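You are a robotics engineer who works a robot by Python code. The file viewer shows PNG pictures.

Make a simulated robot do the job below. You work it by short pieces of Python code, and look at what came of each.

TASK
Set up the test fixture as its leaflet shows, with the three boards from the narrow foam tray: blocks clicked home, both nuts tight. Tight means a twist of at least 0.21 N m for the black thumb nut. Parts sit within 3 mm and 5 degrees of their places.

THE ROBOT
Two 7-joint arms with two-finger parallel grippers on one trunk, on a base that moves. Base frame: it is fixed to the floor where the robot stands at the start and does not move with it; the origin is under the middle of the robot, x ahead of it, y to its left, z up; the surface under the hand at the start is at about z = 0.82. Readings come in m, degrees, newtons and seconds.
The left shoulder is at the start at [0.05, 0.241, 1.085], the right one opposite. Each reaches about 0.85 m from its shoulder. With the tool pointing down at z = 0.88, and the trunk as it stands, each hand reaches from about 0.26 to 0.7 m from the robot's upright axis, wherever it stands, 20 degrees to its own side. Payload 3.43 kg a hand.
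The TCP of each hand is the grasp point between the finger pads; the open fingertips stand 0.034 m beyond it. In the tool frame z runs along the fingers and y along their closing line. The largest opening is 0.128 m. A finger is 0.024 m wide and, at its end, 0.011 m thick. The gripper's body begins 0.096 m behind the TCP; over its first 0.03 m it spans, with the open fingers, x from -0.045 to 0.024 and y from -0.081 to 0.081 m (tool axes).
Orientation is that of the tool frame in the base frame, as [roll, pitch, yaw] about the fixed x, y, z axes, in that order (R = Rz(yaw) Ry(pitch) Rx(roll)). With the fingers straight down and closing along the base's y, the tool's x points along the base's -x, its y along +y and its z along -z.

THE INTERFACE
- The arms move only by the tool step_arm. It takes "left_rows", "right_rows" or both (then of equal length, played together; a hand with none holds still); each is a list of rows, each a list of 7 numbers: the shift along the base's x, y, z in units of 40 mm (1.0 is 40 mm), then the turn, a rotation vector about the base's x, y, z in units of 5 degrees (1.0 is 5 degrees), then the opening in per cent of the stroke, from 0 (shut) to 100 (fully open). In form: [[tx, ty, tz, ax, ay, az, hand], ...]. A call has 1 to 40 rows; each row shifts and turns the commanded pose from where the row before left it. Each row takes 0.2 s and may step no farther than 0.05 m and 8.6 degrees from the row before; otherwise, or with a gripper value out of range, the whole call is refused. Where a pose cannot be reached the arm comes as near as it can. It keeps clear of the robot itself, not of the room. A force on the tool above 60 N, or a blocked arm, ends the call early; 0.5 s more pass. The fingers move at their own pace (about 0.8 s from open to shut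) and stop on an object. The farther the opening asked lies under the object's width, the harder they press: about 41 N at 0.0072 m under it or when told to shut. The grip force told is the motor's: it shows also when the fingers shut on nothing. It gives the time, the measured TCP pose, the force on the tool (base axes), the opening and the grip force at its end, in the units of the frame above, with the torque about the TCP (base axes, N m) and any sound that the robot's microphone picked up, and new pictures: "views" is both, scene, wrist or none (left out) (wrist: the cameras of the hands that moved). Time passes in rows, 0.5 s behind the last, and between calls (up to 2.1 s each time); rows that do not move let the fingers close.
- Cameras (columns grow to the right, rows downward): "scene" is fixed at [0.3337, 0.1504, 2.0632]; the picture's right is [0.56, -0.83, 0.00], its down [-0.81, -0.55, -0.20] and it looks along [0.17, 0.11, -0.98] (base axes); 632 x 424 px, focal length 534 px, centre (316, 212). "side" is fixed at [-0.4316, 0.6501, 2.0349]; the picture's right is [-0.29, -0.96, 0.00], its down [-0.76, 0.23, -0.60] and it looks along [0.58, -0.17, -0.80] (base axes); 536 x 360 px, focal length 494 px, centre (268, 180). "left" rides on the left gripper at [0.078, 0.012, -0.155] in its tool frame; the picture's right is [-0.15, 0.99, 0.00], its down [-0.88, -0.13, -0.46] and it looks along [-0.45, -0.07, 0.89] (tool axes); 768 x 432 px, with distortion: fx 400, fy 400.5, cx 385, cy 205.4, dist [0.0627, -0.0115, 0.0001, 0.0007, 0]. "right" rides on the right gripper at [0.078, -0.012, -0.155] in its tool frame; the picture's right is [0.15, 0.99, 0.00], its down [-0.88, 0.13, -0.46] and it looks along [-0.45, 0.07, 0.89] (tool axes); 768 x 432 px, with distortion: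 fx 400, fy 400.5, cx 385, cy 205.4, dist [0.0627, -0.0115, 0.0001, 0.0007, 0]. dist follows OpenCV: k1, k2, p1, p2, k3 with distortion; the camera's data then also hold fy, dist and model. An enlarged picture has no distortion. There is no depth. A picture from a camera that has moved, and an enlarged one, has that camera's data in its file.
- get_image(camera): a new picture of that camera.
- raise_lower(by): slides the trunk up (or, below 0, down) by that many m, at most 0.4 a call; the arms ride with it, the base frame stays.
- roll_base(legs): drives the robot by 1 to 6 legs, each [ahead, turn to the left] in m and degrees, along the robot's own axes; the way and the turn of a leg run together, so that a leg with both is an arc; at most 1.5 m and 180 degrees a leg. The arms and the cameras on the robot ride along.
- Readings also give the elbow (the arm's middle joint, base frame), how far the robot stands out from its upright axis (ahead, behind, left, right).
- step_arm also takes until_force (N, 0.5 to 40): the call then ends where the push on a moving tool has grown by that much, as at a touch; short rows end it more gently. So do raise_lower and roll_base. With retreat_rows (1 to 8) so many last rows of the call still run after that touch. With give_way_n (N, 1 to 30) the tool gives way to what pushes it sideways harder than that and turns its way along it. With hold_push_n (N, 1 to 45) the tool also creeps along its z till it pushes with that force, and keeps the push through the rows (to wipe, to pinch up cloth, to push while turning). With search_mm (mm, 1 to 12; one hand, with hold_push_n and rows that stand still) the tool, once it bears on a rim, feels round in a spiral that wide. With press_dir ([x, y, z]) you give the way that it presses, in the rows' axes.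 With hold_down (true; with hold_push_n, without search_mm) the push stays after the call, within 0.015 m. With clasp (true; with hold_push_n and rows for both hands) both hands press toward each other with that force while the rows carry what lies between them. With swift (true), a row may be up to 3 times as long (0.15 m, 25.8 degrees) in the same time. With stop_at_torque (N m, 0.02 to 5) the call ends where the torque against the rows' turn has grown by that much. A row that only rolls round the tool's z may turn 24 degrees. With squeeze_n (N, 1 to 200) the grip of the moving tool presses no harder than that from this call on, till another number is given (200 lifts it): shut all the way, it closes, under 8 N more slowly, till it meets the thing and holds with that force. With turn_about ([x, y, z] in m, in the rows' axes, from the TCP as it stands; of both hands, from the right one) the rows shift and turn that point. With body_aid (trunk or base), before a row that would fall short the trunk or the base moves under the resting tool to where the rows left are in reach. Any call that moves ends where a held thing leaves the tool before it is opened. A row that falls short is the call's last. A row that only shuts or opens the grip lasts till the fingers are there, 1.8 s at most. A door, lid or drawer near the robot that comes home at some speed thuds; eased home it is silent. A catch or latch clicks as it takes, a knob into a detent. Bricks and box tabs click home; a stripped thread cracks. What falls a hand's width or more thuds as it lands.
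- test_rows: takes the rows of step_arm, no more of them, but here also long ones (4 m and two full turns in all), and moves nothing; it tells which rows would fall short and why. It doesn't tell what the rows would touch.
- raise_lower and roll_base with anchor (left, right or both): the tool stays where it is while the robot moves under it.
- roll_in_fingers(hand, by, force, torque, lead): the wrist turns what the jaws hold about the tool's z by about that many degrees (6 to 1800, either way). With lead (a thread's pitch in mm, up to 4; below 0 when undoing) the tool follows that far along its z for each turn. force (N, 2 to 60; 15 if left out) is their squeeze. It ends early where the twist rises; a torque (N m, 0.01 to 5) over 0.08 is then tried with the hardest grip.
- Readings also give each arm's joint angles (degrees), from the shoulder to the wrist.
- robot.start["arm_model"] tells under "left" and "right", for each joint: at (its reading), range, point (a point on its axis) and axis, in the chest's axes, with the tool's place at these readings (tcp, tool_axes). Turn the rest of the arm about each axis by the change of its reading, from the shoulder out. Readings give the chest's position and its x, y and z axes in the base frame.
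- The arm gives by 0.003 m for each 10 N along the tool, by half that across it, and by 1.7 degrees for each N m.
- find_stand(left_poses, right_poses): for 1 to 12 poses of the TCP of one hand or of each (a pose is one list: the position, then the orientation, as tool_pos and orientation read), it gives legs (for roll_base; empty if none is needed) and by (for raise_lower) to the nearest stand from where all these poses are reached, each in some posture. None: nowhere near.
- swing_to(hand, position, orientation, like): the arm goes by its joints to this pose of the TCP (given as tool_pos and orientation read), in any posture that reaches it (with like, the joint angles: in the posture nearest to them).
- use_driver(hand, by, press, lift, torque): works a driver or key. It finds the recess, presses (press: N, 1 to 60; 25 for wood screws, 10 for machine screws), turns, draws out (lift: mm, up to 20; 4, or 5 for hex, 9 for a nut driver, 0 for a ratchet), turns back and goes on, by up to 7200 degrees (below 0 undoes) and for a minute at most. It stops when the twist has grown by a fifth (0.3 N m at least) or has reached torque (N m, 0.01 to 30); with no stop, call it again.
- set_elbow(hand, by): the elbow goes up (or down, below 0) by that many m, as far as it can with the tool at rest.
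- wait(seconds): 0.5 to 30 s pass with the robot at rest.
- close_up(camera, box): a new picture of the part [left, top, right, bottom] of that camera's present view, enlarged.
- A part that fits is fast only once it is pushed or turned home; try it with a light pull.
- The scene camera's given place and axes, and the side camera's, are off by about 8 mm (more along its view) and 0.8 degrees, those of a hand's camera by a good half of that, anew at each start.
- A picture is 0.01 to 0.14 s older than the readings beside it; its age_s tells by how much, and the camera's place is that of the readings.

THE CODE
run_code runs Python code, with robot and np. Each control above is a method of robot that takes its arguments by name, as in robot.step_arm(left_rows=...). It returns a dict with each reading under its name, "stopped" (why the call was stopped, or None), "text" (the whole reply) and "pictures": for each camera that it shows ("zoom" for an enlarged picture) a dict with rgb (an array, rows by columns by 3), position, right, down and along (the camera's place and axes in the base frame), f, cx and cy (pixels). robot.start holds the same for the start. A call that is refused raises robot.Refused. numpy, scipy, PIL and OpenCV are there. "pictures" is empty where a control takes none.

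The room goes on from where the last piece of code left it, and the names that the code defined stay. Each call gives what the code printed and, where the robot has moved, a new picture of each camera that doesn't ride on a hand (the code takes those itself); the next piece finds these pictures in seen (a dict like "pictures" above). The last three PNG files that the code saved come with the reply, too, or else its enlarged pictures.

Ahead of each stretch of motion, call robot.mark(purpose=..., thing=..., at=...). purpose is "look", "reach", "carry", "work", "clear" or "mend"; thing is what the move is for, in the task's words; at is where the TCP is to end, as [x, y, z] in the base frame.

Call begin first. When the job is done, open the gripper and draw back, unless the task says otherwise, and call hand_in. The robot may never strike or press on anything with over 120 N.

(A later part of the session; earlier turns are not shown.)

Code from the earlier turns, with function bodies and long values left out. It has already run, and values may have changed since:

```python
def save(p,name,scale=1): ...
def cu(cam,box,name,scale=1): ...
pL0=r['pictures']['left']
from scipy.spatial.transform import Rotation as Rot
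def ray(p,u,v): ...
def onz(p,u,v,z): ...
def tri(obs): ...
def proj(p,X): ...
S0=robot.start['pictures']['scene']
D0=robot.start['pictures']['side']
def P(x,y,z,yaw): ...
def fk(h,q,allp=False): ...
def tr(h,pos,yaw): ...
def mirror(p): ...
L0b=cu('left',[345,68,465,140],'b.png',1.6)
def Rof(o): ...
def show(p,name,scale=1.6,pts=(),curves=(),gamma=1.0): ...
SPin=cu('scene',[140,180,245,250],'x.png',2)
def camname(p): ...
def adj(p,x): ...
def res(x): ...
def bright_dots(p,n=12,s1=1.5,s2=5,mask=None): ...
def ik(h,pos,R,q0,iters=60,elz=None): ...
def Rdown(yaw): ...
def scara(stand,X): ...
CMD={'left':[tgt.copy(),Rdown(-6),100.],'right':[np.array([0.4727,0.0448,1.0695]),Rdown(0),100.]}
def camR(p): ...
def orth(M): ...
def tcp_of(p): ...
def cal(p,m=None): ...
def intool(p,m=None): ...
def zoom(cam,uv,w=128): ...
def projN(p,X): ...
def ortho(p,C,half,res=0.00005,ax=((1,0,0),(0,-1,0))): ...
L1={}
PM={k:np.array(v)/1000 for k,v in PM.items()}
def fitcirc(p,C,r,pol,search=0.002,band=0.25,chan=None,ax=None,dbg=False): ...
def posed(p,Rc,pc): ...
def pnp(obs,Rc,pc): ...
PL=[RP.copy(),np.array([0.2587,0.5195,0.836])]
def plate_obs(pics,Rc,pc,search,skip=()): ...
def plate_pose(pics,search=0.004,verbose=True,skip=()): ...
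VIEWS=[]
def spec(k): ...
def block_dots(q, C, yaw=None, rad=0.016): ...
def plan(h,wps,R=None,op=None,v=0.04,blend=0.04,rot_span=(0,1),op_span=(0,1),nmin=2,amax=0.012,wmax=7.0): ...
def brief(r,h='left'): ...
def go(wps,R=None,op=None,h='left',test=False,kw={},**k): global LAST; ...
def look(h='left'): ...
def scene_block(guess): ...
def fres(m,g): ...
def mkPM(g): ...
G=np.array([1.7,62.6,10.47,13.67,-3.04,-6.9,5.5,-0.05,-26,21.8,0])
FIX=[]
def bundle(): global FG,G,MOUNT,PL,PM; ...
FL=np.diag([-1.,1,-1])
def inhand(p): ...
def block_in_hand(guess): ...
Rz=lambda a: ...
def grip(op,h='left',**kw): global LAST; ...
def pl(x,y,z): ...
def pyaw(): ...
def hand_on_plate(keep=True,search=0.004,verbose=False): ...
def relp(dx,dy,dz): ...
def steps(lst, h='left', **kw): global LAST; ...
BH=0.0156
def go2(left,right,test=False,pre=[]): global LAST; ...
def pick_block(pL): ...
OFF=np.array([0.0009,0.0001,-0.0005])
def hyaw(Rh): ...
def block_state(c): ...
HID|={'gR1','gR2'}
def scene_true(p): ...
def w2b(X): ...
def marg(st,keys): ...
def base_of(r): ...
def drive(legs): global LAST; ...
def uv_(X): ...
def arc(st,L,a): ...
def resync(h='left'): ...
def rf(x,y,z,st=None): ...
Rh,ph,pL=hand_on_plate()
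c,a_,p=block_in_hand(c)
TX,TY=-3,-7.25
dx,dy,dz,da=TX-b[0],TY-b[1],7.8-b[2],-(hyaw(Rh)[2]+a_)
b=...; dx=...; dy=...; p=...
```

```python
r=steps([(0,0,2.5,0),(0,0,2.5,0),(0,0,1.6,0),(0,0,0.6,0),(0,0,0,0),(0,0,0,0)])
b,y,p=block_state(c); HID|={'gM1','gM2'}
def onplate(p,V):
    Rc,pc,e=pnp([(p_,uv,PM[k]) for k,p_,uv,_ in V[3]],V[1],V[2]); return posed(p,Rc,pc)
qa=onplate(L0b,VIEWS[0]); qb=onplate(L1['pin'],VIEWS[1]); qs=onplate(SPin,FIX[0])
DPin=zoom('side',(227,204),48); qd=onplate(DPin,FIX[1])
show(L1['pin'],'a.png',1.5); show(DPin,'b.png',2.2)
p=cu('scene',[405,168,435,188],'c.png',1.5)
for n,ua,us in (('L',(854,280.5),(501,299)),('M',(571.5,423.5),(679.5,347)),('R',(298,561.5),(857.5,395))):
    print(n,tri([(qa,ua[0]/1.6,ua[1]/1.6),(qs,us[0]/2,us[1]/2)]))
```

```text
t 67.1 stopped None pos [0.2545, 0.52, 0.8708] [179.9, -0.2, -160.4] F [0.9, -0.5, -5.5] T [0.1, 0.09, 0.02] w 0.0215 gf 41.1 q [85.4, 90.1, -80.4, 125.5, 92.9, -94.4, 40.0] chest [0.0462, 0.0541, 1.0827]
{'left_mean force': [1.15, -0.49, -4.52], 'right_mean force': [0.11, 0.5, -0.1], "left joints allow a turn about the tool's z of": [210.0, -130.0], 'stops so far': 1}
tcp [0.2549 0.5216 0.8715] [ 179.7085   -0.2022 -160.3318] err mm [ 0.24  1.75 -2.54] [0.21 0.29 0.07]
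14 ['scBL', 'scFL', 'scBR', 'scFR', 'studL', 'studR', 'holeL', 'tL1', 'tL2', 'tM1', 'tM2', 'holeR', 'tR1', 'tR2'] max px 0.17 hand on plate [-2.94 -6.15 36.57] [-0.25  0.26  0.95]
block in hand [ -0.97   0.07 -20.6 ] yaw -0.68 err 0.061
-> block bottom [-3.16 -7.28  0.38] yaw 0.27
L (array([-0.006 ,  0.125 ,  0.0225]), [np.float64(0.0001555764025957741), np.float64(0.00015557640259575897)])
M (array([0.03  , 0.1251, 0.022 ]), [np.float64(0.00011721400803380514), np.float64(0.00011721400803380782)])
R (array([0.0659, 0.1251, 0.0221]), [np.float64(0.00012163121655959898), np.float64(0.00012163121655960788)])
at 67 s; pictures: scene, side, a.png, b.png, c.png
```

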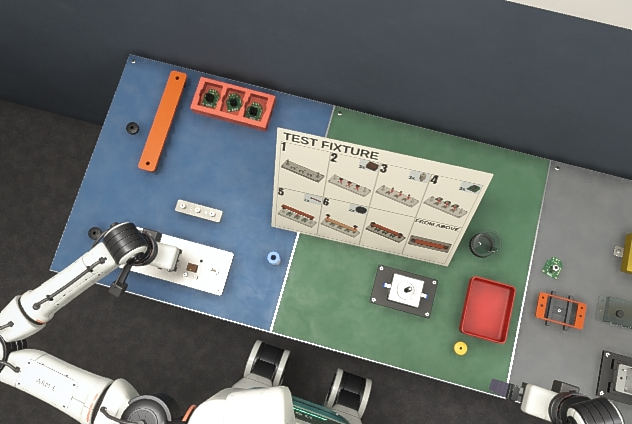

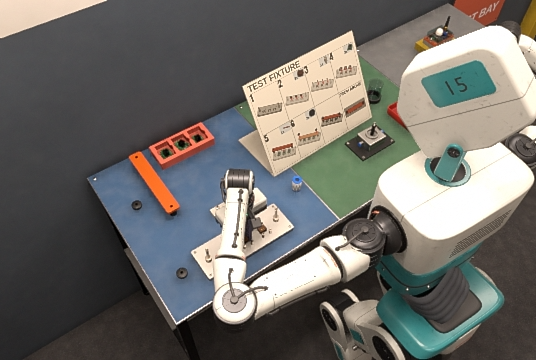

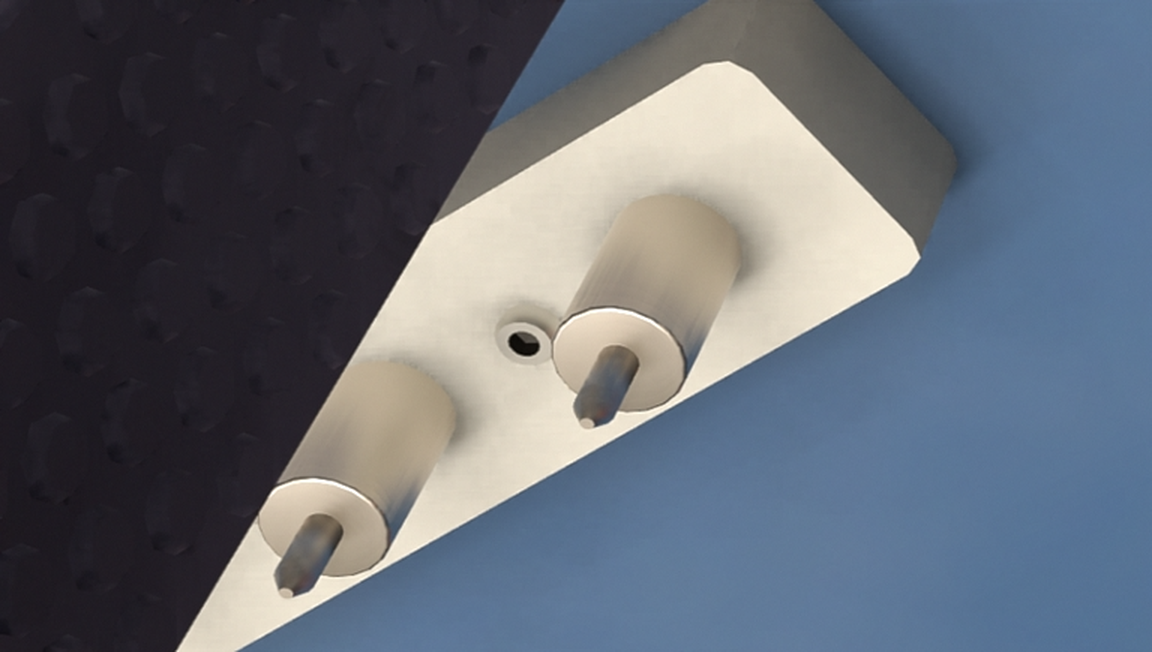

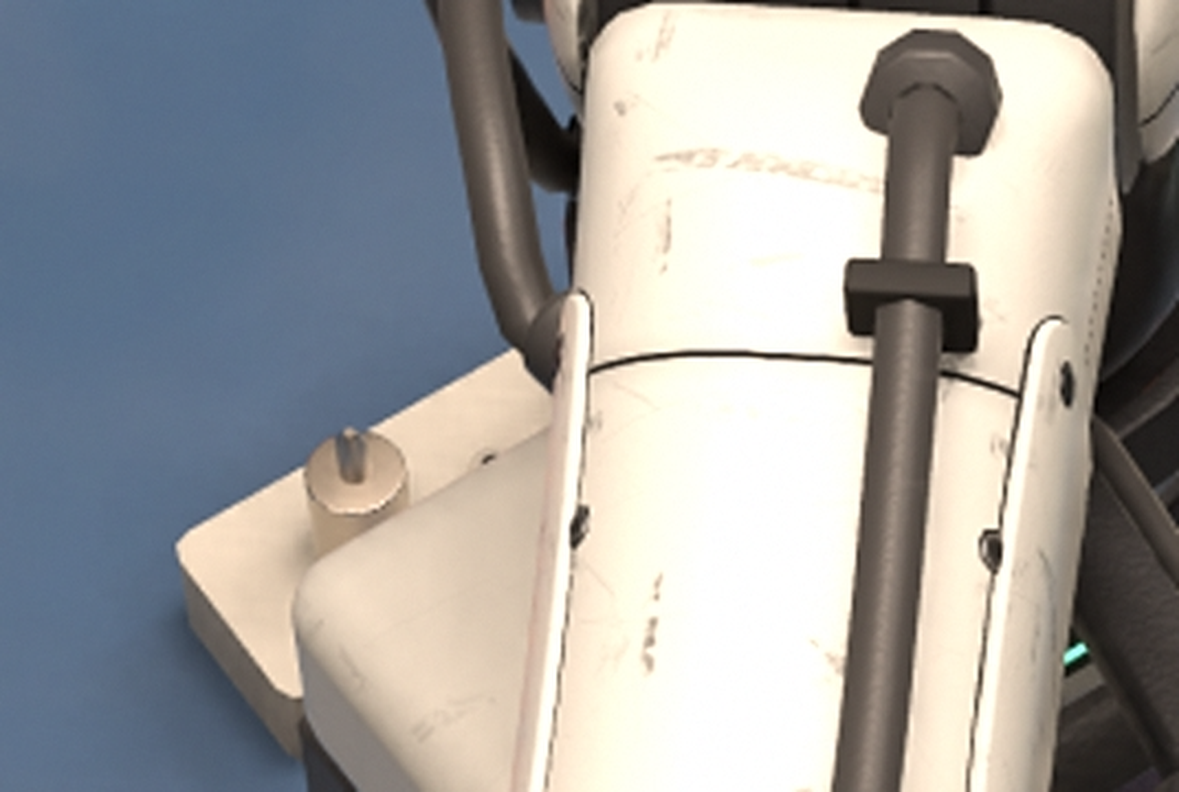

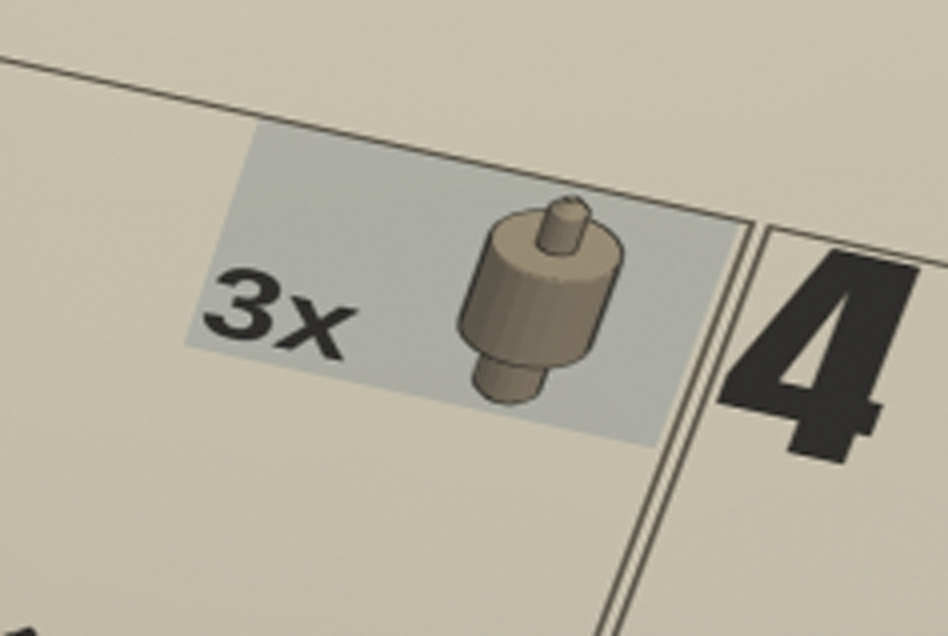

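```python
for nm,uv in (('tip',(587,423)),('shoulder',(620,358)),('base',(676,245))):
    o_,d_=ray(qb,uv[0]/1.5,uv[1]/1.5); t=((np.array([-0.006,0.1251])-o_[:2])@d_[:2])/(d_[:2]@d_[:2]); print(nm,(o_+t*d_)*1000)
print(fitcirc(qa,[0.030,0.1251,0.0135],0.007,-1)); print(fitcirc(qb,[-0.006,0.1251,0.022],0.0007,-1,search=0.001))
for i,s in enumerate('LMR'): PM['pin'+s]=np.array([-6+36*i,125.1,22.0])/1000
PM['sch1']=np.array([12,125.1,0])/1000; PM['sch2']=np.array([48,125.1,0])/1000
for k in ('sch1','sch2'): print(fitcirc(qa,PM[k],0.0017,1),fitcirc(qs,PM[k],0.0017,1))
print(fitcirc(qb,PM['sch1'],0.0017,1))
PIN={s:PM.pop('pin'+s) for s in 'LMR'}; PM.pop('sch1'); PM.pop('sch2')
robot.mark(purpose='clear',thing='third block',at=list(map(float,CMD['left'][0])))
r=steps([(0,0,-1.2,0,24),(0,0,0,0,24)])
Rh,ph,pL=hand_on_plate(keep=False)
def setoff(Rh,ph):
    global OFF,ROFF
    OFF=PL[1]+PL[0]@ph-CMD['left'][0]; ROFF=PL[0]@Rh@FL@CMD['left'][1].T; print('OFF',np.round(OFF*1000,2),np.round(Rot.from_matrix(ROFF).as_rotvec(degrees=True),2))
setoff(Rh,ph)
def pc_(x,y,z): return pl(x,y,z)-OFF
def Rp_(yaw): return ROFF.T@Rdown(pyaw()+yaw)
robot.mark(purpose='reach',thing='first locating pin',at=list(map(float,pl(-5.6,126.5,36))))
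r=go([pc_(-3,-6,70),pc_(-5.6,126.5,72),pc_(-5.6,126.5,56)],R=Rp_(-15),op=20,rot_span=(0.2,0.9),op_span=(0.35,0.6),blend=0.012,v=0.03)
```

```text
tip [ -5.9459 124.9965  21.8885]
shoulder [ -5.9565 125.0168  13.427 ]
base [ -5.9252 124.9569  -2.2237]
{'X': array([0.03  , 0.125 , 0.0135]), 'uv': array([356.1551, 253.7026]), 'r': np.float64(0.005695302517222063), 'inl': np.float64(1.0), 'score': np.float32(41.244385)}
{'X': array([-0.006,  0.125,  0.022]), 'uv': array([391.4742, 282.5054]), 'r': np.float64(0.0005759430756024047), 'inl': np.float64(0.5833333333333334), 'score': np.float32(18.374987)}
{'X': array([0.012, 0.125, 0.   ]), 'uv': array([438.2379, 193.9054]), 'r': np.float64(0.0014209766328016694), 'inl': np.float64(1.0), 'score': np.float32(95.18314)} {'X': array([0.012, 0.125, 0.   ]), 'uv': array([308.7895, 173.978 ]), 'r': np.float64(0.0013577311219772495), 'inl': np.float64(0.9444444444444444), 'score': np.float32(82.05179)}
{'X': array([0.048, 0.125, 0.   ]), 'uv': array([271.5156, 278.6841]), 'r': np.float64(0.0014194270068147998), 'inl': np.float64(1.0), 'score': np.float32(96.22877)} {'X': array([0.048, 0.125, 0.   ]), 'uv': array([396.4436, 197.3694]), 'r': np.float64(0.0013580202257671395), 'inl': np.float64(0.8194444444444444), 'score': np.float32(96.89858)}
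{'X': array([0.012, 0.125, 0.   ]), 'uv': array([349.4631, 229.4725]), 'r': np.float64(0.0014424585499392963), 'inl': np.float64(1.0), 'score': np.float32(89.10959)}
t 68.0 stopped None pos [0.2536, 0.5202, 0.872] [-179.8, -0.1, -160.3] F [-0.9, 0.0, -0.1] T [0.02, -0.01, -0.02] w 0.0305 gf 0.0 q [85.4, 90.5, -80.3, 125.2, 93.2, -94.0, 39.3] chest [0.0459, 0.0538, 1.0828]
{"left joints allow a turn about the tool's z of": [210.0, -130.0], 'stops so far': 1}
tcp [0.2544 0.5212 0.8728] [-179.6484   -0.0735 -160.4488] err mm [-0.22  1.37 -0.03] [-0.36 -0.05 -0.05]
15 ['scBL', 'scFL', 'scBR', 'scFR', 'studL', 'studR', 'holeL', 'tL1', 'tL2', 'holeM', 'tM1', 'tM2', 'holeR', 'tR1', 'tR2'] max px 0.22 hand on plate [-4.12 -6.14 37.36] [-0.1  -0.22  0.95]
OFF [ 0.2   0.54 -0.28] [-0.24  0.02 -0.01]
t 70.1 stopped None pos [0.3776, 0.5626, 0.8906] [179.9, 0.1, -176.3] F [-0.2, -0.2, 0.3] T [0.0, -0.03, 0.0] w 0.0257 gf 0.1 q [89.2, 68.8, -81.5, 95.9, 90.4, -97.7, 15.7] chest [0.0459, 0.0539, 1.083]
{"left joints allow a turn about the tool's z of": [180.0, -150.0], 'stops so far': 1}
at 70 s; pictures: scene, side, 392_zoom.png, 393_zoom.png, 394_zoom.png
```

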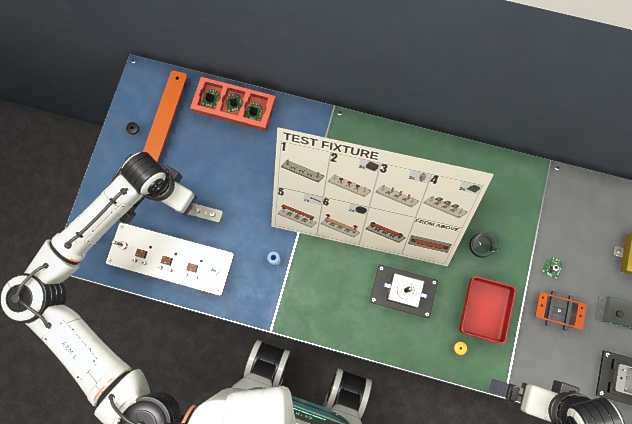

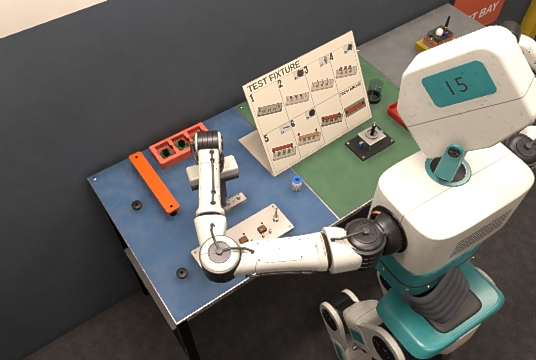

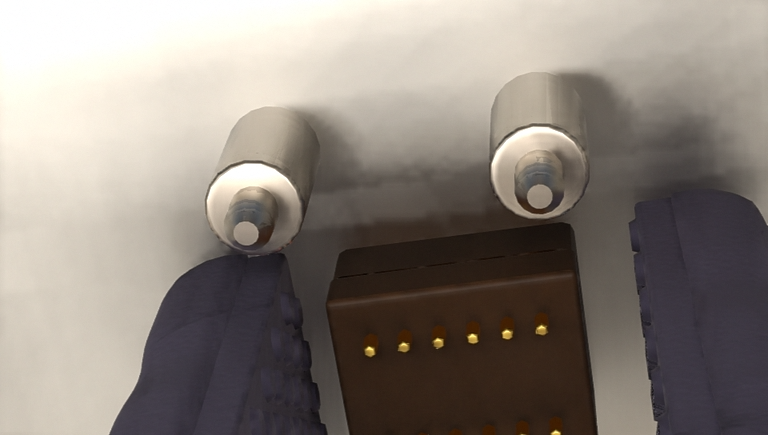

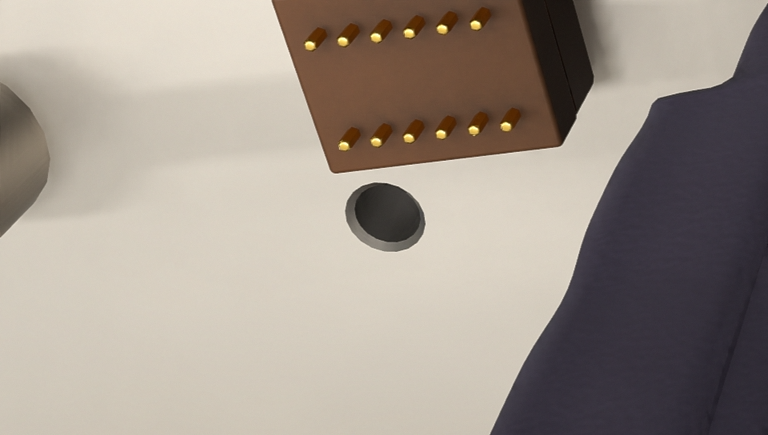

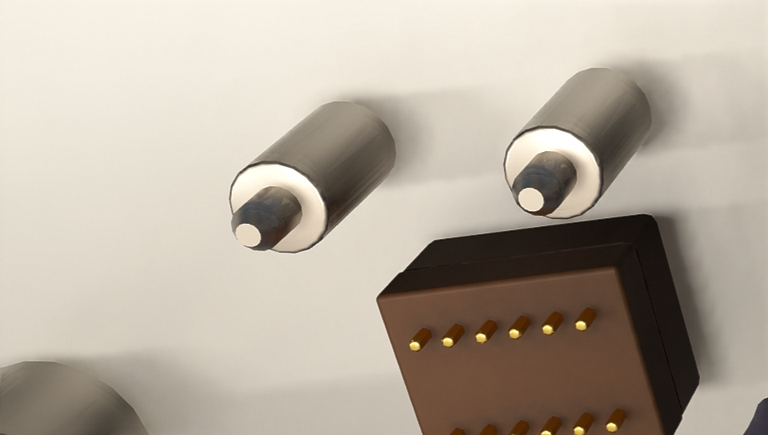

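```python
_mk=mkPM
EXTRA={'hs1':(12,125,0),'hs2':(48,125,0),'pinL':(-6,125,22),'pinM':(30,125,22),'pinR':(66,125,22)}
def mkPM(g):
    d=_mk(g); d.update({k:np.array(v)/1000 for k,v in EXTRA.items()}); return d
PM=mkPM(G)
def spec(k):
    if k.startswith('hs'): return (0.00144,1)
    if k.startswith('pin'): return (0.0006,-1)
    return (0.00193,1) if k.startswith('sc') else (0.003,-1) if k.startswith('stud') else (0.00392,1) if k.startswith('hole') else (0.00103,-1)
pL=look(); save(pL,'a.png',1.5)
def circ(C,r,n=48,ax=((1,0,0),(0,1,0))):
    t=np.linspace(0,2*np.pi,n+1); return np.array(C)+r*(np.outer(np.cos(t),ax[0])+np.outer(np.sin(t),ax[1]))
g=np.array([-0.0015,0,0.0135-0.056]); p=zoom('left',projN(inhand(pL0),g)); q=inhand(p)
f1=fitcirc(q,g,0.0057,-1,search=0.003,band=0.1); f2=fitcirc(q,g+[0,0,0.0085],0.0006,-1,search=0.003); print(f1,f2)
show(p,'b.png',1.5,curves=[projN(q,circ(f['X'],f['r'])) for f in (f1,f2) if f])
try: Rh,ph,pL=hand_on_plate(keep=False,verbose=True)
except Exception as e: print(e)
```

```text
tcp [0.3788 0.5639 0.8904] [ 179.9439    0.1189 -176.3833] err mm [-1.03  0.3  -1.  ] [-0.18 -0.09 -0.04]
{'X': array([ 0.    ,  0.0002, -0.0425]), 'uv': array([386.8498, 232.2736]), 'r': np.float64(0.005734082485724429), 'inl': np.float64(1.0), 'score': np.float32(39.48208)} {'X': array([-0.0001,  0.0003, -0.034 ]), 'uv': array([385.8353, 269.402 ]), 'r': np.float64(0.0006243555369385893), 'inl': np.float64(1.0), 'score': np.float32(65.968315)}
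tcp [0.3788 0.5639 0.8904] [ 179.9439    0.1189 -176.3833] err mm [-1.03  0.3  -1.  ] [-0.18 -0.09 -0.04]
4 feat rms px 0.05 scBR(-0.0,-0.0|1.93) hs2(-0.0,-0.0|1.45) pinL(-0.1,-0.0|0.62) pinR(0.1,0.1|0.62)
4 ['scBR', 'hs2', 'pinL', 'pinR'] max px 0.08 hand on plate [ -5.58 125.28  55.01] [  0.12   0.02 -14.98]
at 70 s; pictures: a.png, b.png
```

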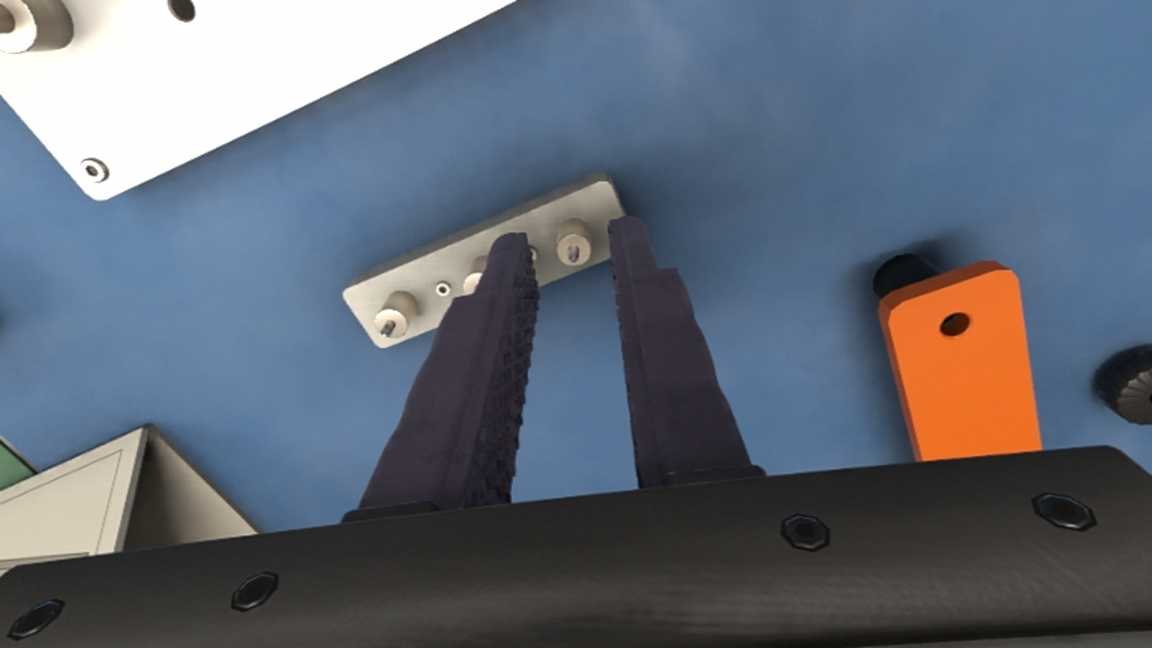

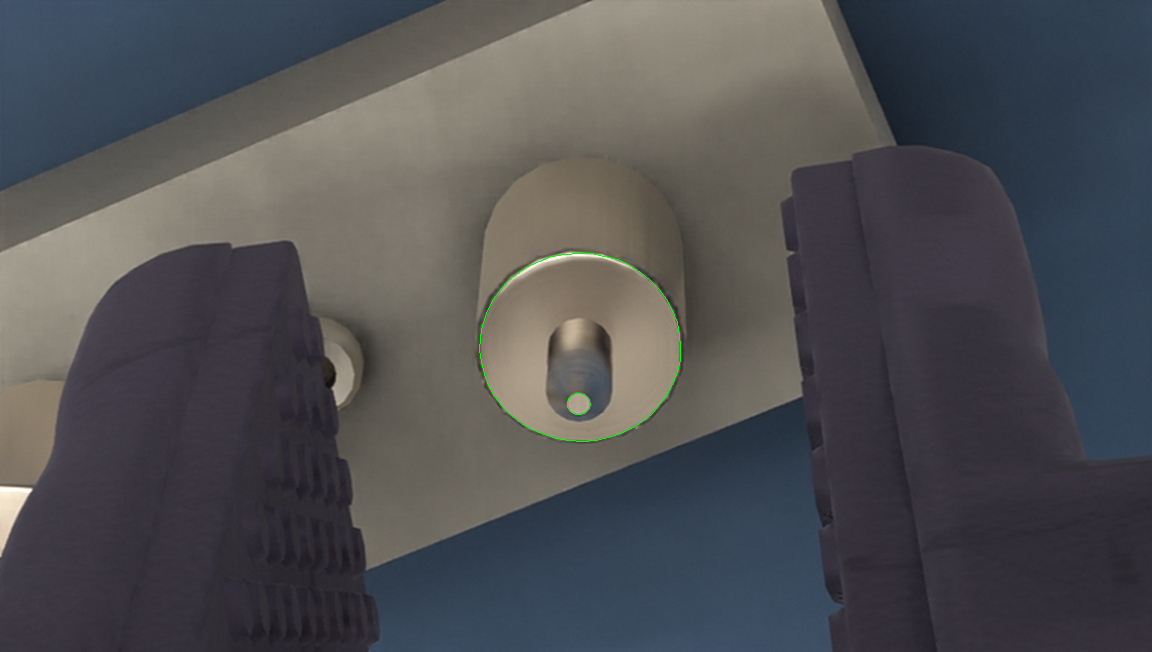

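```python
def pin_in_hand(zs,g=(-0.0012,0),name=None):
    g=np.array([g[0],g[1],zs]); p=zoom('left',projN(inhand(pL0),g)); q=inhand(p)
    f1=fitcirc(q,g,0.0057,-1,search=0.003,band=0.1); f2=fitcirc(q,(f1['X'] if f1 else g)+[0,0,0.0085],0.0006,-1,search=0.0012)
    if name: show(p,name,1.3,curves=[projN(q,circ(f['X'],f['r'])) for f in (f1,f2) if f],gamma=0.8)
    print('pin shoulder',np.round(f1['X']*1000,2),'r %.3f inl %.2f'%(f1['r']*1000,f1['inl']),'tip',np.round(f2['X']*1000,2),'inl %.2f'%f2['inl']); return f1['X'],f2['X']
PD=Rz(-15)@np.array([0,1.2,0])
setoff(Rh,ph)
r=go([pc_(-6+PD[0],125+PD[1],36)],v=0.01,amax=0.005)
Rh,ph,pL=hand_on_plate(keep=False); zs=0.0135-ph[2]
s1,s2=pin_in_hand(zs)
if abs(s1[1])<0.001 and -0.0025<s1[0]<-0.0003:
    r=grip(0)
    Rh,ph,pL=hand_on_plate(keep=False)
    s1,s2=pin_in_hand(zs,name='a.png')
```

```text
OFF [-0.95  0.14 -1.27] [-0.19 -0.09  0.01]
t 71.2 stopped None pos [0.3799, 0.5645, 0.8722] [179.9, 0.2, -176.3] F [0.4, 0.0, -1.1] T [0.02, -0.03, 0.05] w 0.0257 gf 0.2 q [87.1, 68.7, -82.1, 95.9, 89.4, -95.1, 15.7] chest [0.046, 0.0539, 1.083]
{"left joints allow a turn about the tool's z of": [180.0, -150.0], 'stops so far': 1}
tcp [0.381  0.5637 0.8723] [ 179.9637    0.2225 -176.2734] err mm [ 0.37 -0.27 -0.15] [-0.19 -0.2   0.07]
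3 ['scBR', 'hs2', 'pinL'] max px 0.00 hand on plate [ -4.73 127.48  36.45] [  0.19  -0.13 -15.  ]
pin shoulder [ -2.68   0.58 -22.95] r 5.706 inl 1.00 tip [ -2.78   0.62 -14.45] inl 1.00
at 71 s; pictures: scene, side, 409_zoom.png, 410_zoom.png, 411_zoom.png
```

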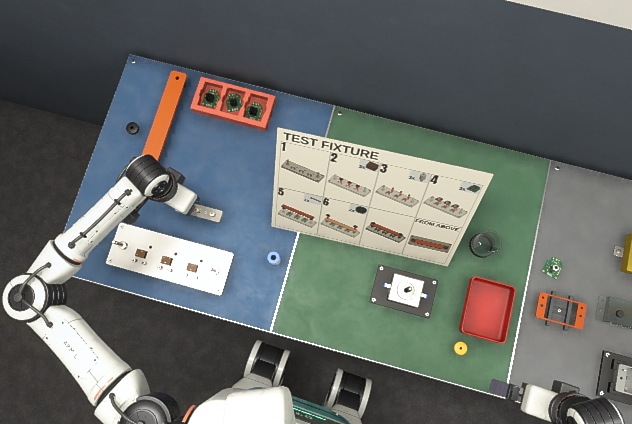

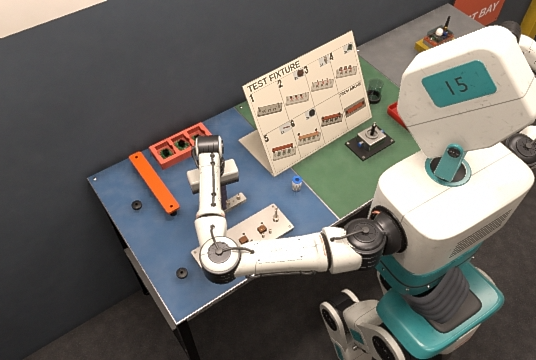

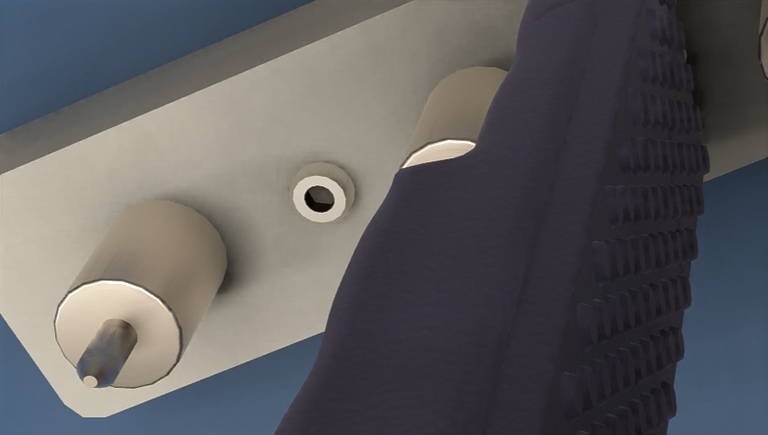

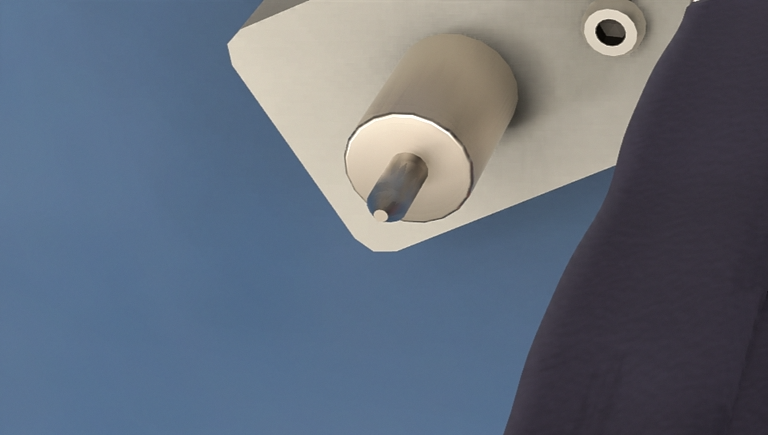

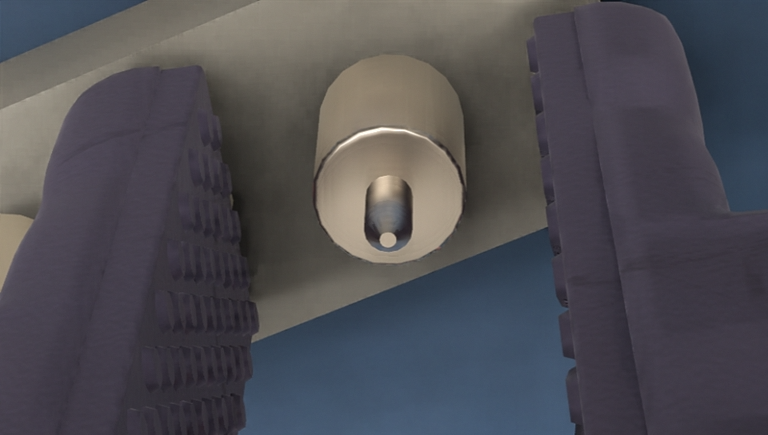

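```python
r=grip(0); assert 0.009<r['left_width']<0.013
s1,s2=pin_in_hand(zs,s1); HID.add('pinL')
OFF=np.array([0.0002,0.0001,-0.0005])
def carry_pin(src,hx,s1,nm):
    hp=np.array([hx,13.5,0])-Rz(90-15)@np.array([s1[0],s1[1],0])*1000; zt=15.5-s1[2]*1000
    robot.mark(purpose='carry',thing=nm,at=list(map(float,pl(hp[0],hp[1],zt))))
    here=CMD['left'][0]
    return go([here+[0,0,0.032],pc_(hp[0],hp[1]+1,zt+32),pc_(hp[0],hp[1],zt+15)],blend=0.014,v=0.025,amax=0.007)
r=carry_pin('L',-51.5,s1,'first locating pin')
pL=look(); save(pL,'a.png',1.3)
```

```text
t 72.2 stopped None pos [0.3799, 0.5645, 0.8722] [179.9, 0.2, -176.3] F [-0.5, -0.1, 0.2] T [0.03, 0.0, 0.03] w 0.0106 gf 40.8 q [87.1, 68.7, -82.0, 96.0, 89.4, -95.1, 15.7] chest [0.0459, 0.0538, 1.083]
{'left_mean force': [-0.1, -0.1, -0.22], 'right_mean force': [-0.32, -0.01, -0.01], "left joints allow a turn about the tool's z of": [180.0, -150.0], 'stops so far': 1}
pin shoulder [ -2.44  -0.1  -22.95] r 5.713 inl 0.67 tip [ -2.46  -0.15 -14.45] inl 0.93
t 74.6 stopped None pos [0.2596, 0.5716, 0.8882] [-180.0, 0.4, -176.3] F [-0.6, -0.1, -0.2] T [0.04, -0.02, -0.01] w 0.0105 gf 41.7 q [88.9, 91.2, -81.2, 116.2, 93.3, -96.6, 13.7] chest [0.046, 0.0539, 1.0831]
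{"left joints allow a turn about the tool's z of": [180.0, -150.0], 'stops so far': 1}
tcp [0.262  0.5702 0.8888] [ 179.9971    0.3893 -176.3007] err mm [ 1.43 -1.45 -0.29] [-0.21 -0.36  0.04]
at 75 s; pictures: scene, side, a.png
```

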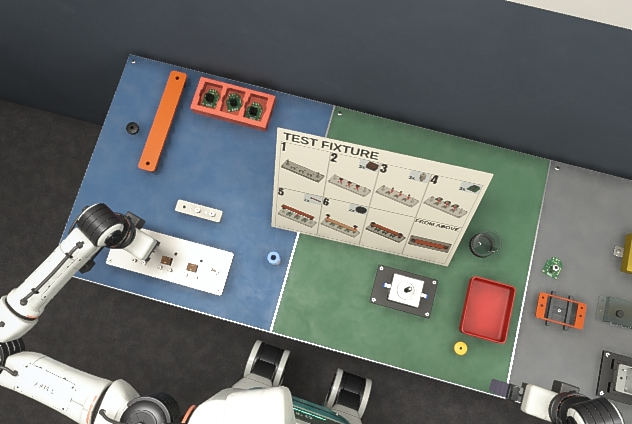

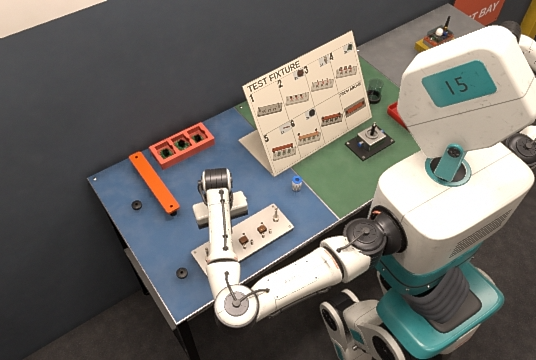

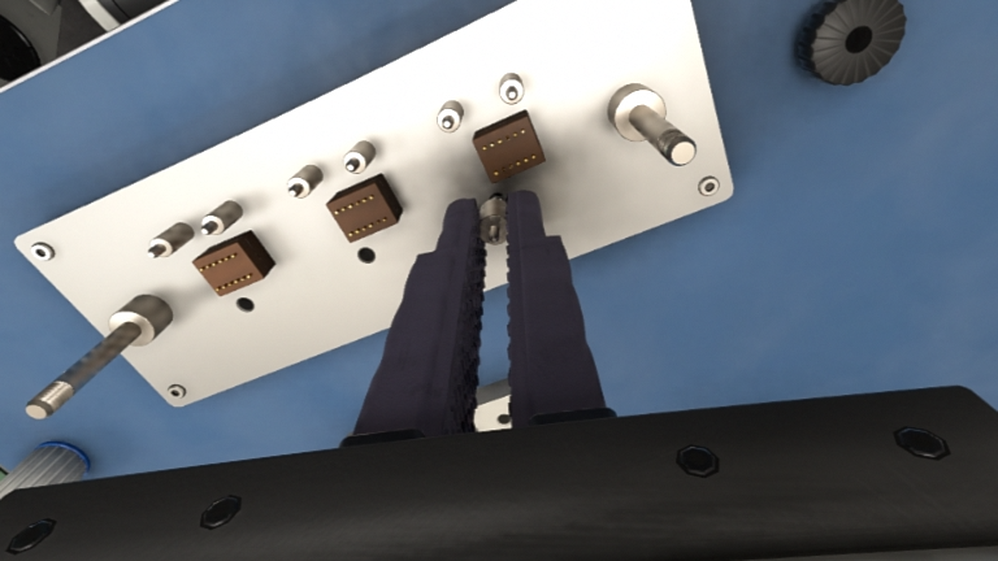

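```python
def pin_state(name=None):
    global s1,s2,Rh,ph
    Rh,ph,pL=hand_on_plate(keep=False); s1,s2=pin_in_hand(zs,s1,name=name); b=(ph+Rh@(s1-[0,0,0.0155]))*1000; print('-> pin body bottom',np.round(b,2)); return b
b=pin_state('a.png')
def fixcam(p):
    return onplate(p,FIX[0] if abs(p['position'][2]-2.0632)<1e-3 else FIX[1])
p=zoom('side',projN(fixcam(D0),b/1000),40); show(p,'b.png',2)
p=zoom('scene',projN(fixcam(S0),b/1000),50); show(p,'c.png',1.5)
```

```text
tcp [0.262  0.5702 0.8888] [ 179.9971    0.3893 -176.3007] err mm [ 1.43 -1.45 -0.29] [-0.21 -0.36  0.04]
12 ['scBL', 'scBR', 'scFR', 'studL', 'studR', 'tL1', 'tL2', 'holeM', 'tM1', 'tM2', 'holeR', 'tR1'] max px 0.13 hand on plate [-50.    15.29  52.89] [  0.26   0.03 -14.96]
pin shoulder [  0.65  -0.67 -22.95] r 5.548 inl 0.08 tip [  6.59  -1.62 -14.45] inl 0.08
-> pin body bottom [-49.18  15.92  14.44]
at 75 s; pictures: a.png, b.png, c.png
```

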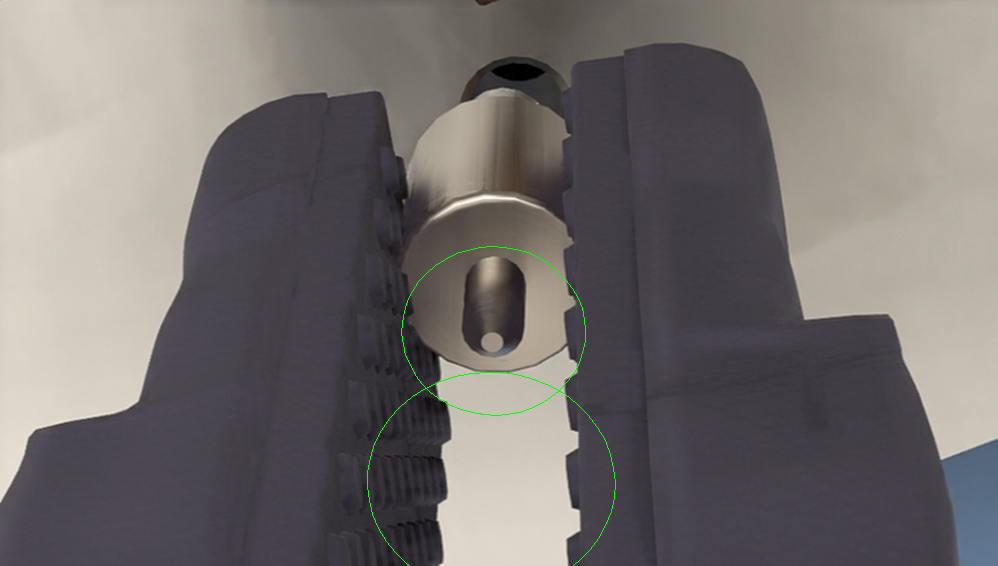

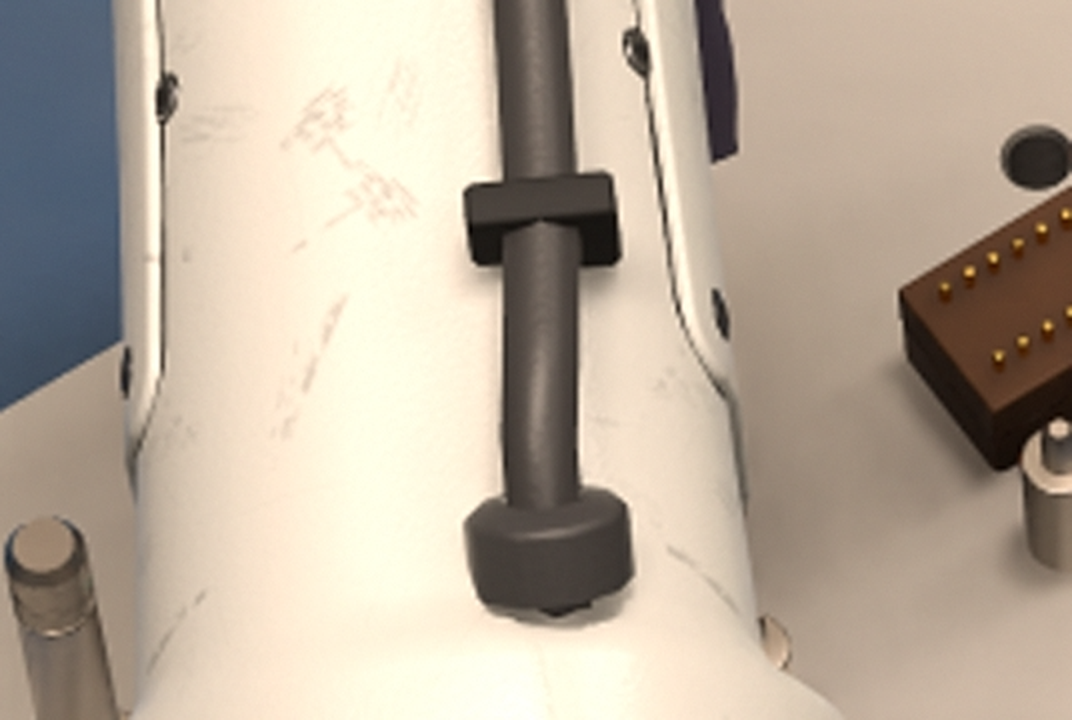

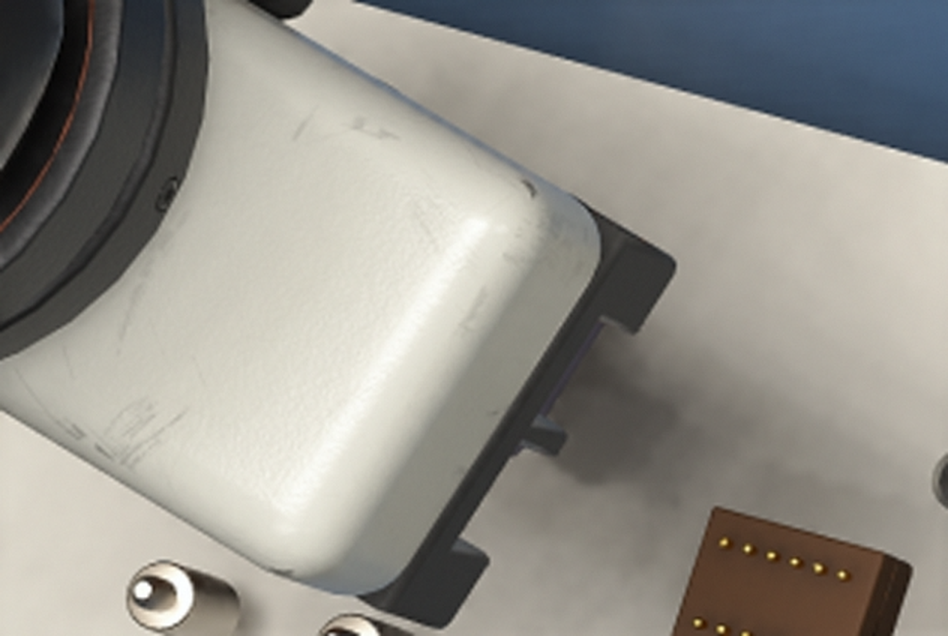

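```python
def pin_in_hand(zs,g=(-0.0012,0),name=None,search=0.001):
    g=np.array([g[0],g[1],zs]); p=zoom('left',projN(inhand(pL0),g)); q=inhand(p)
    f2=fitcirc(q,g+[0,0,0.0085],0.0006,-1,search=search); f1=fitcirc(q,f2['X']-[0,0,0.0085],0.0057,-1,search=0.00005,band=0.06)
    if name: show(p,name,1.3,curves=[projN(q,circ(f['X'],f['r'])) for f in (f1,f2) if f],gamma=0.8)
    print('pin shoulder',np.round(f1['X']*1000,2),'r %.3f inl %.2f'%(f1['r']*1000,f1['inl']),'tip',np.round(f2['X']*1000,2),'inl %.2f'%f2['inl'])
    assert f2['inl']>0.6 and np.linalg.norm((f1['X']-f2['X'])[:2])<0.0004
    return f1['X'],f2['X']
s1=np.array([-0.00244,-0.0001,zs])
b=pin_state('a.png')
def insert_pin(b,hx,nm):
    dx,dy,dz=hx-b[0],13.5-b[1],12.3-b[2]
    assert np.hypot(dx,dy)<3
    if np.hypot(dx,dy)>0.35:
        r=steps([(dx*.5,dy*.5,dz*.5,0),(dx*.4,dy*.4,dz*.5,0)]); b=pin_state()
    dx,dy=hx-b[0],13.5-b[1]
    if np.hypot(dx,dy)>0.9: return b
    n=7; r=steps([(dx*.8,dy*.8,-0.8,0)]+[(0,0,-(b[2]+0.6)/n,0)]*n,until_force=5)
    return pin_state('a.png')
b=insert_pin(b,-51.5,'first locating pin')
```

```text
tcp [0.262  0.5702 0.8888] [ 179.9971    0.3893 -176.3007] err mm [ 1.43 -1.45 -0.29] [-0.21 -0.36  0.04]
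12 ['scBL', 'scBR', 'scFR', 'studL', 'studR', 'tL1', 'tL2', 'holeM', 'tM1', 'tM2', 'holeR', 'tR1'] max px 0.13 hand on plate [-50.    15.29  52.89] [  0.26   0.03 -14.96]
pin shoulder [ -2.48  -0.1  -22.95] r 5.667 inl 0.62 tip [ -2.45  -0.12 -14.45] inl 1.00
-> pin body bottom [-50.54  13.05  14.43]
t 75.5 stopped None pos [0.2604, 0.5731, 0.8865] [-180.0, 0.3, -176.3] F [-0.8, 0.1, -0.1] T [0.02, 0.02, 0.0] w 0.0105 gf 40.5 q [88.7, 91.3, -81.3, 115.9, 93.2, -96.4, 13.4] chest [0.046, 0.0539, 1.0831]
{"left joints allow a turn about the tool's z of": [180.0, -150.0], 'stops so far': 1}
tcp [0.2603 0.5716 0.8867] [ 179.9423    0.306  -176.2734] err mm [-0.31 -1.03 -0.29] [-0.16 -0.28  0.07]
12 ['scBL', 'scBR', 'scFR', 'studL', 'studR', 'tL1', 'tL2', 'holeM', 'tM1', 'tM2', 'holeR', 'tR1'] max px 0.13 hand on plate [-51.71  15.77  51.32] [  0.23   0.03 -14.92]
pin shoulder [ -2.48  -0.09 -22.95] r 5.665 inl 0.62 tip [ -2.46  -0.11 -14.45] inl 1.00
-> pin body bottom [-52.27  13.51  12.86]
t 77.5 stopped None pos [0.2616, 0.5727, 0.8738] [-180.0, 0.3, -176.3] F [-0.1, -0.6, 2.7] T [-0.01, -0.04, 0.01] w 0.0105 gf 41.2 q [87.2, 91.3, -82.3, 116.1, 92.1, -94.2, 13.5] chest [0.0458, 0.0537, 1.0832]
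{"left joints allow a turn about the tool's z of": [180.0, -150.0], 'stops so far': 1}
tcp [0.2621 0.5704 0.8737] [-179.9623    0.1218 -176.2388] err mm [ 1.23 -1.59  0.94] [-0.27 -0.1   0.11]
10 ['scBL', 'scBR', 'studL', 'tL1', 'tL2', 'holeM', 'tM1', 'tM2', 'holeR', 'tR1'] max px 0.16 hand on plate [-50.69  16.25  38.87] [  0.19   0.04 -14.92]
pin shoulder [ -2.46  -0.08 -22.95] r 5.675 inl 0.62 tip [ -2.45  -0.1  -14.45] inl 1.00
-> pin body bottom [-51.25  13.98   0.41]
at 78 s; pictures: scene, side, a.png
```

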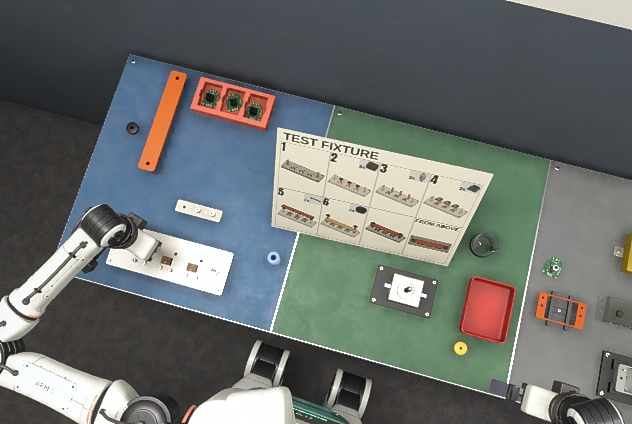

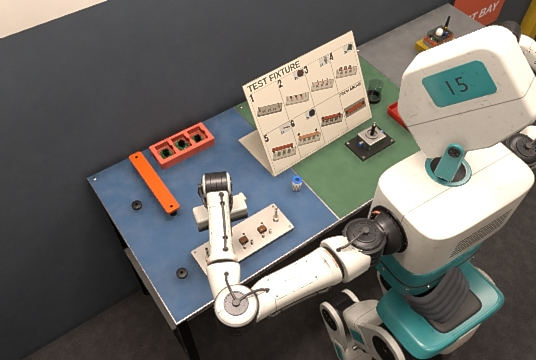

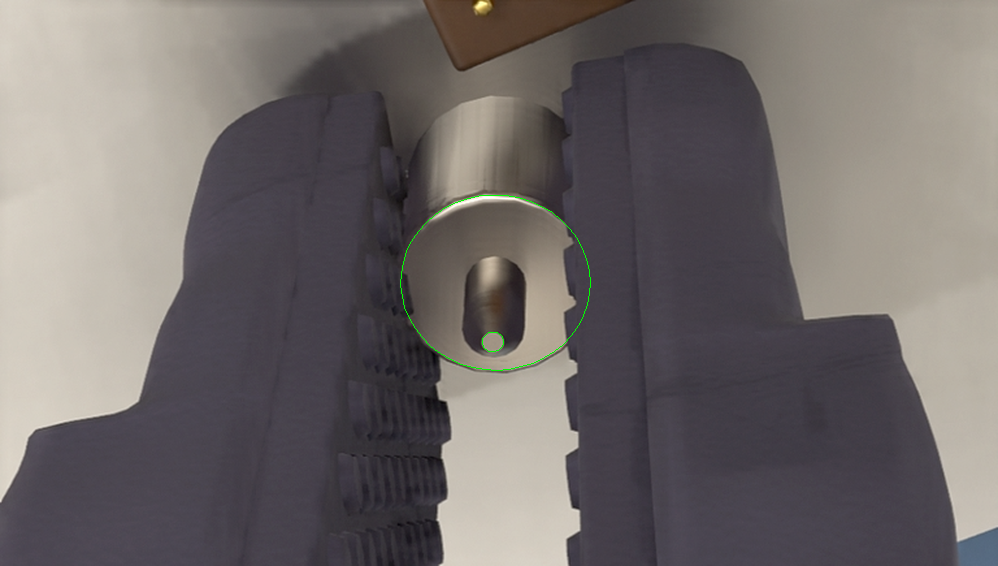

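```python
robot.mark(purpose='work',thing='first locating pin',at=list(map(float,pl(-50.7,16.2,38.5))))
r=steps([(0,0,-1.0,0)]*3,until_force=15)
b=pin_state('a.png')
```

```text
t 78.3 stopped None pos [0.2615, 0.5726, 0.8738] [179.9, 0.4, -176.3] F [-1.4, -0.3, 8.6] T [-0.05, 0.06, -0.02] w 0.0105 gf 41.6 q [87.1, 91.4, -82.3, 116.2, 92.0, -94.0, 13.5] chest [0.0455, 0.0529, 1.0842]
{"left joints allow a turn about the tool's z of": [180.0, -150.0], 'stops so far': 1}
tcp [0.2615 0.5705 0.8743] [ 179.9633    0.4096 -176.2101] err mm [ 0.69 -1.5   4.52] [-0.18 -0.38  0.13]
11 ['scBL', 'scBR', 'scFR', 'studL', 'tL1', 'tL2', 'holeM', 'tM1', 'tM2', 'holeR', 'tR1'] max px 0.15 hand on plate [-50.65  16.13  38.82] [  0.35   0.12 -14.91]
pin shoulder [ -2.46  -0.06 -22.95] r 5.672 inl 0.64 tip [ -2.45  -0.06 -14.45] inl 1.00
-> pin body bottom [-51.27  13.98   0.36]
at 78 s; pictures: scene, side, a.png
```

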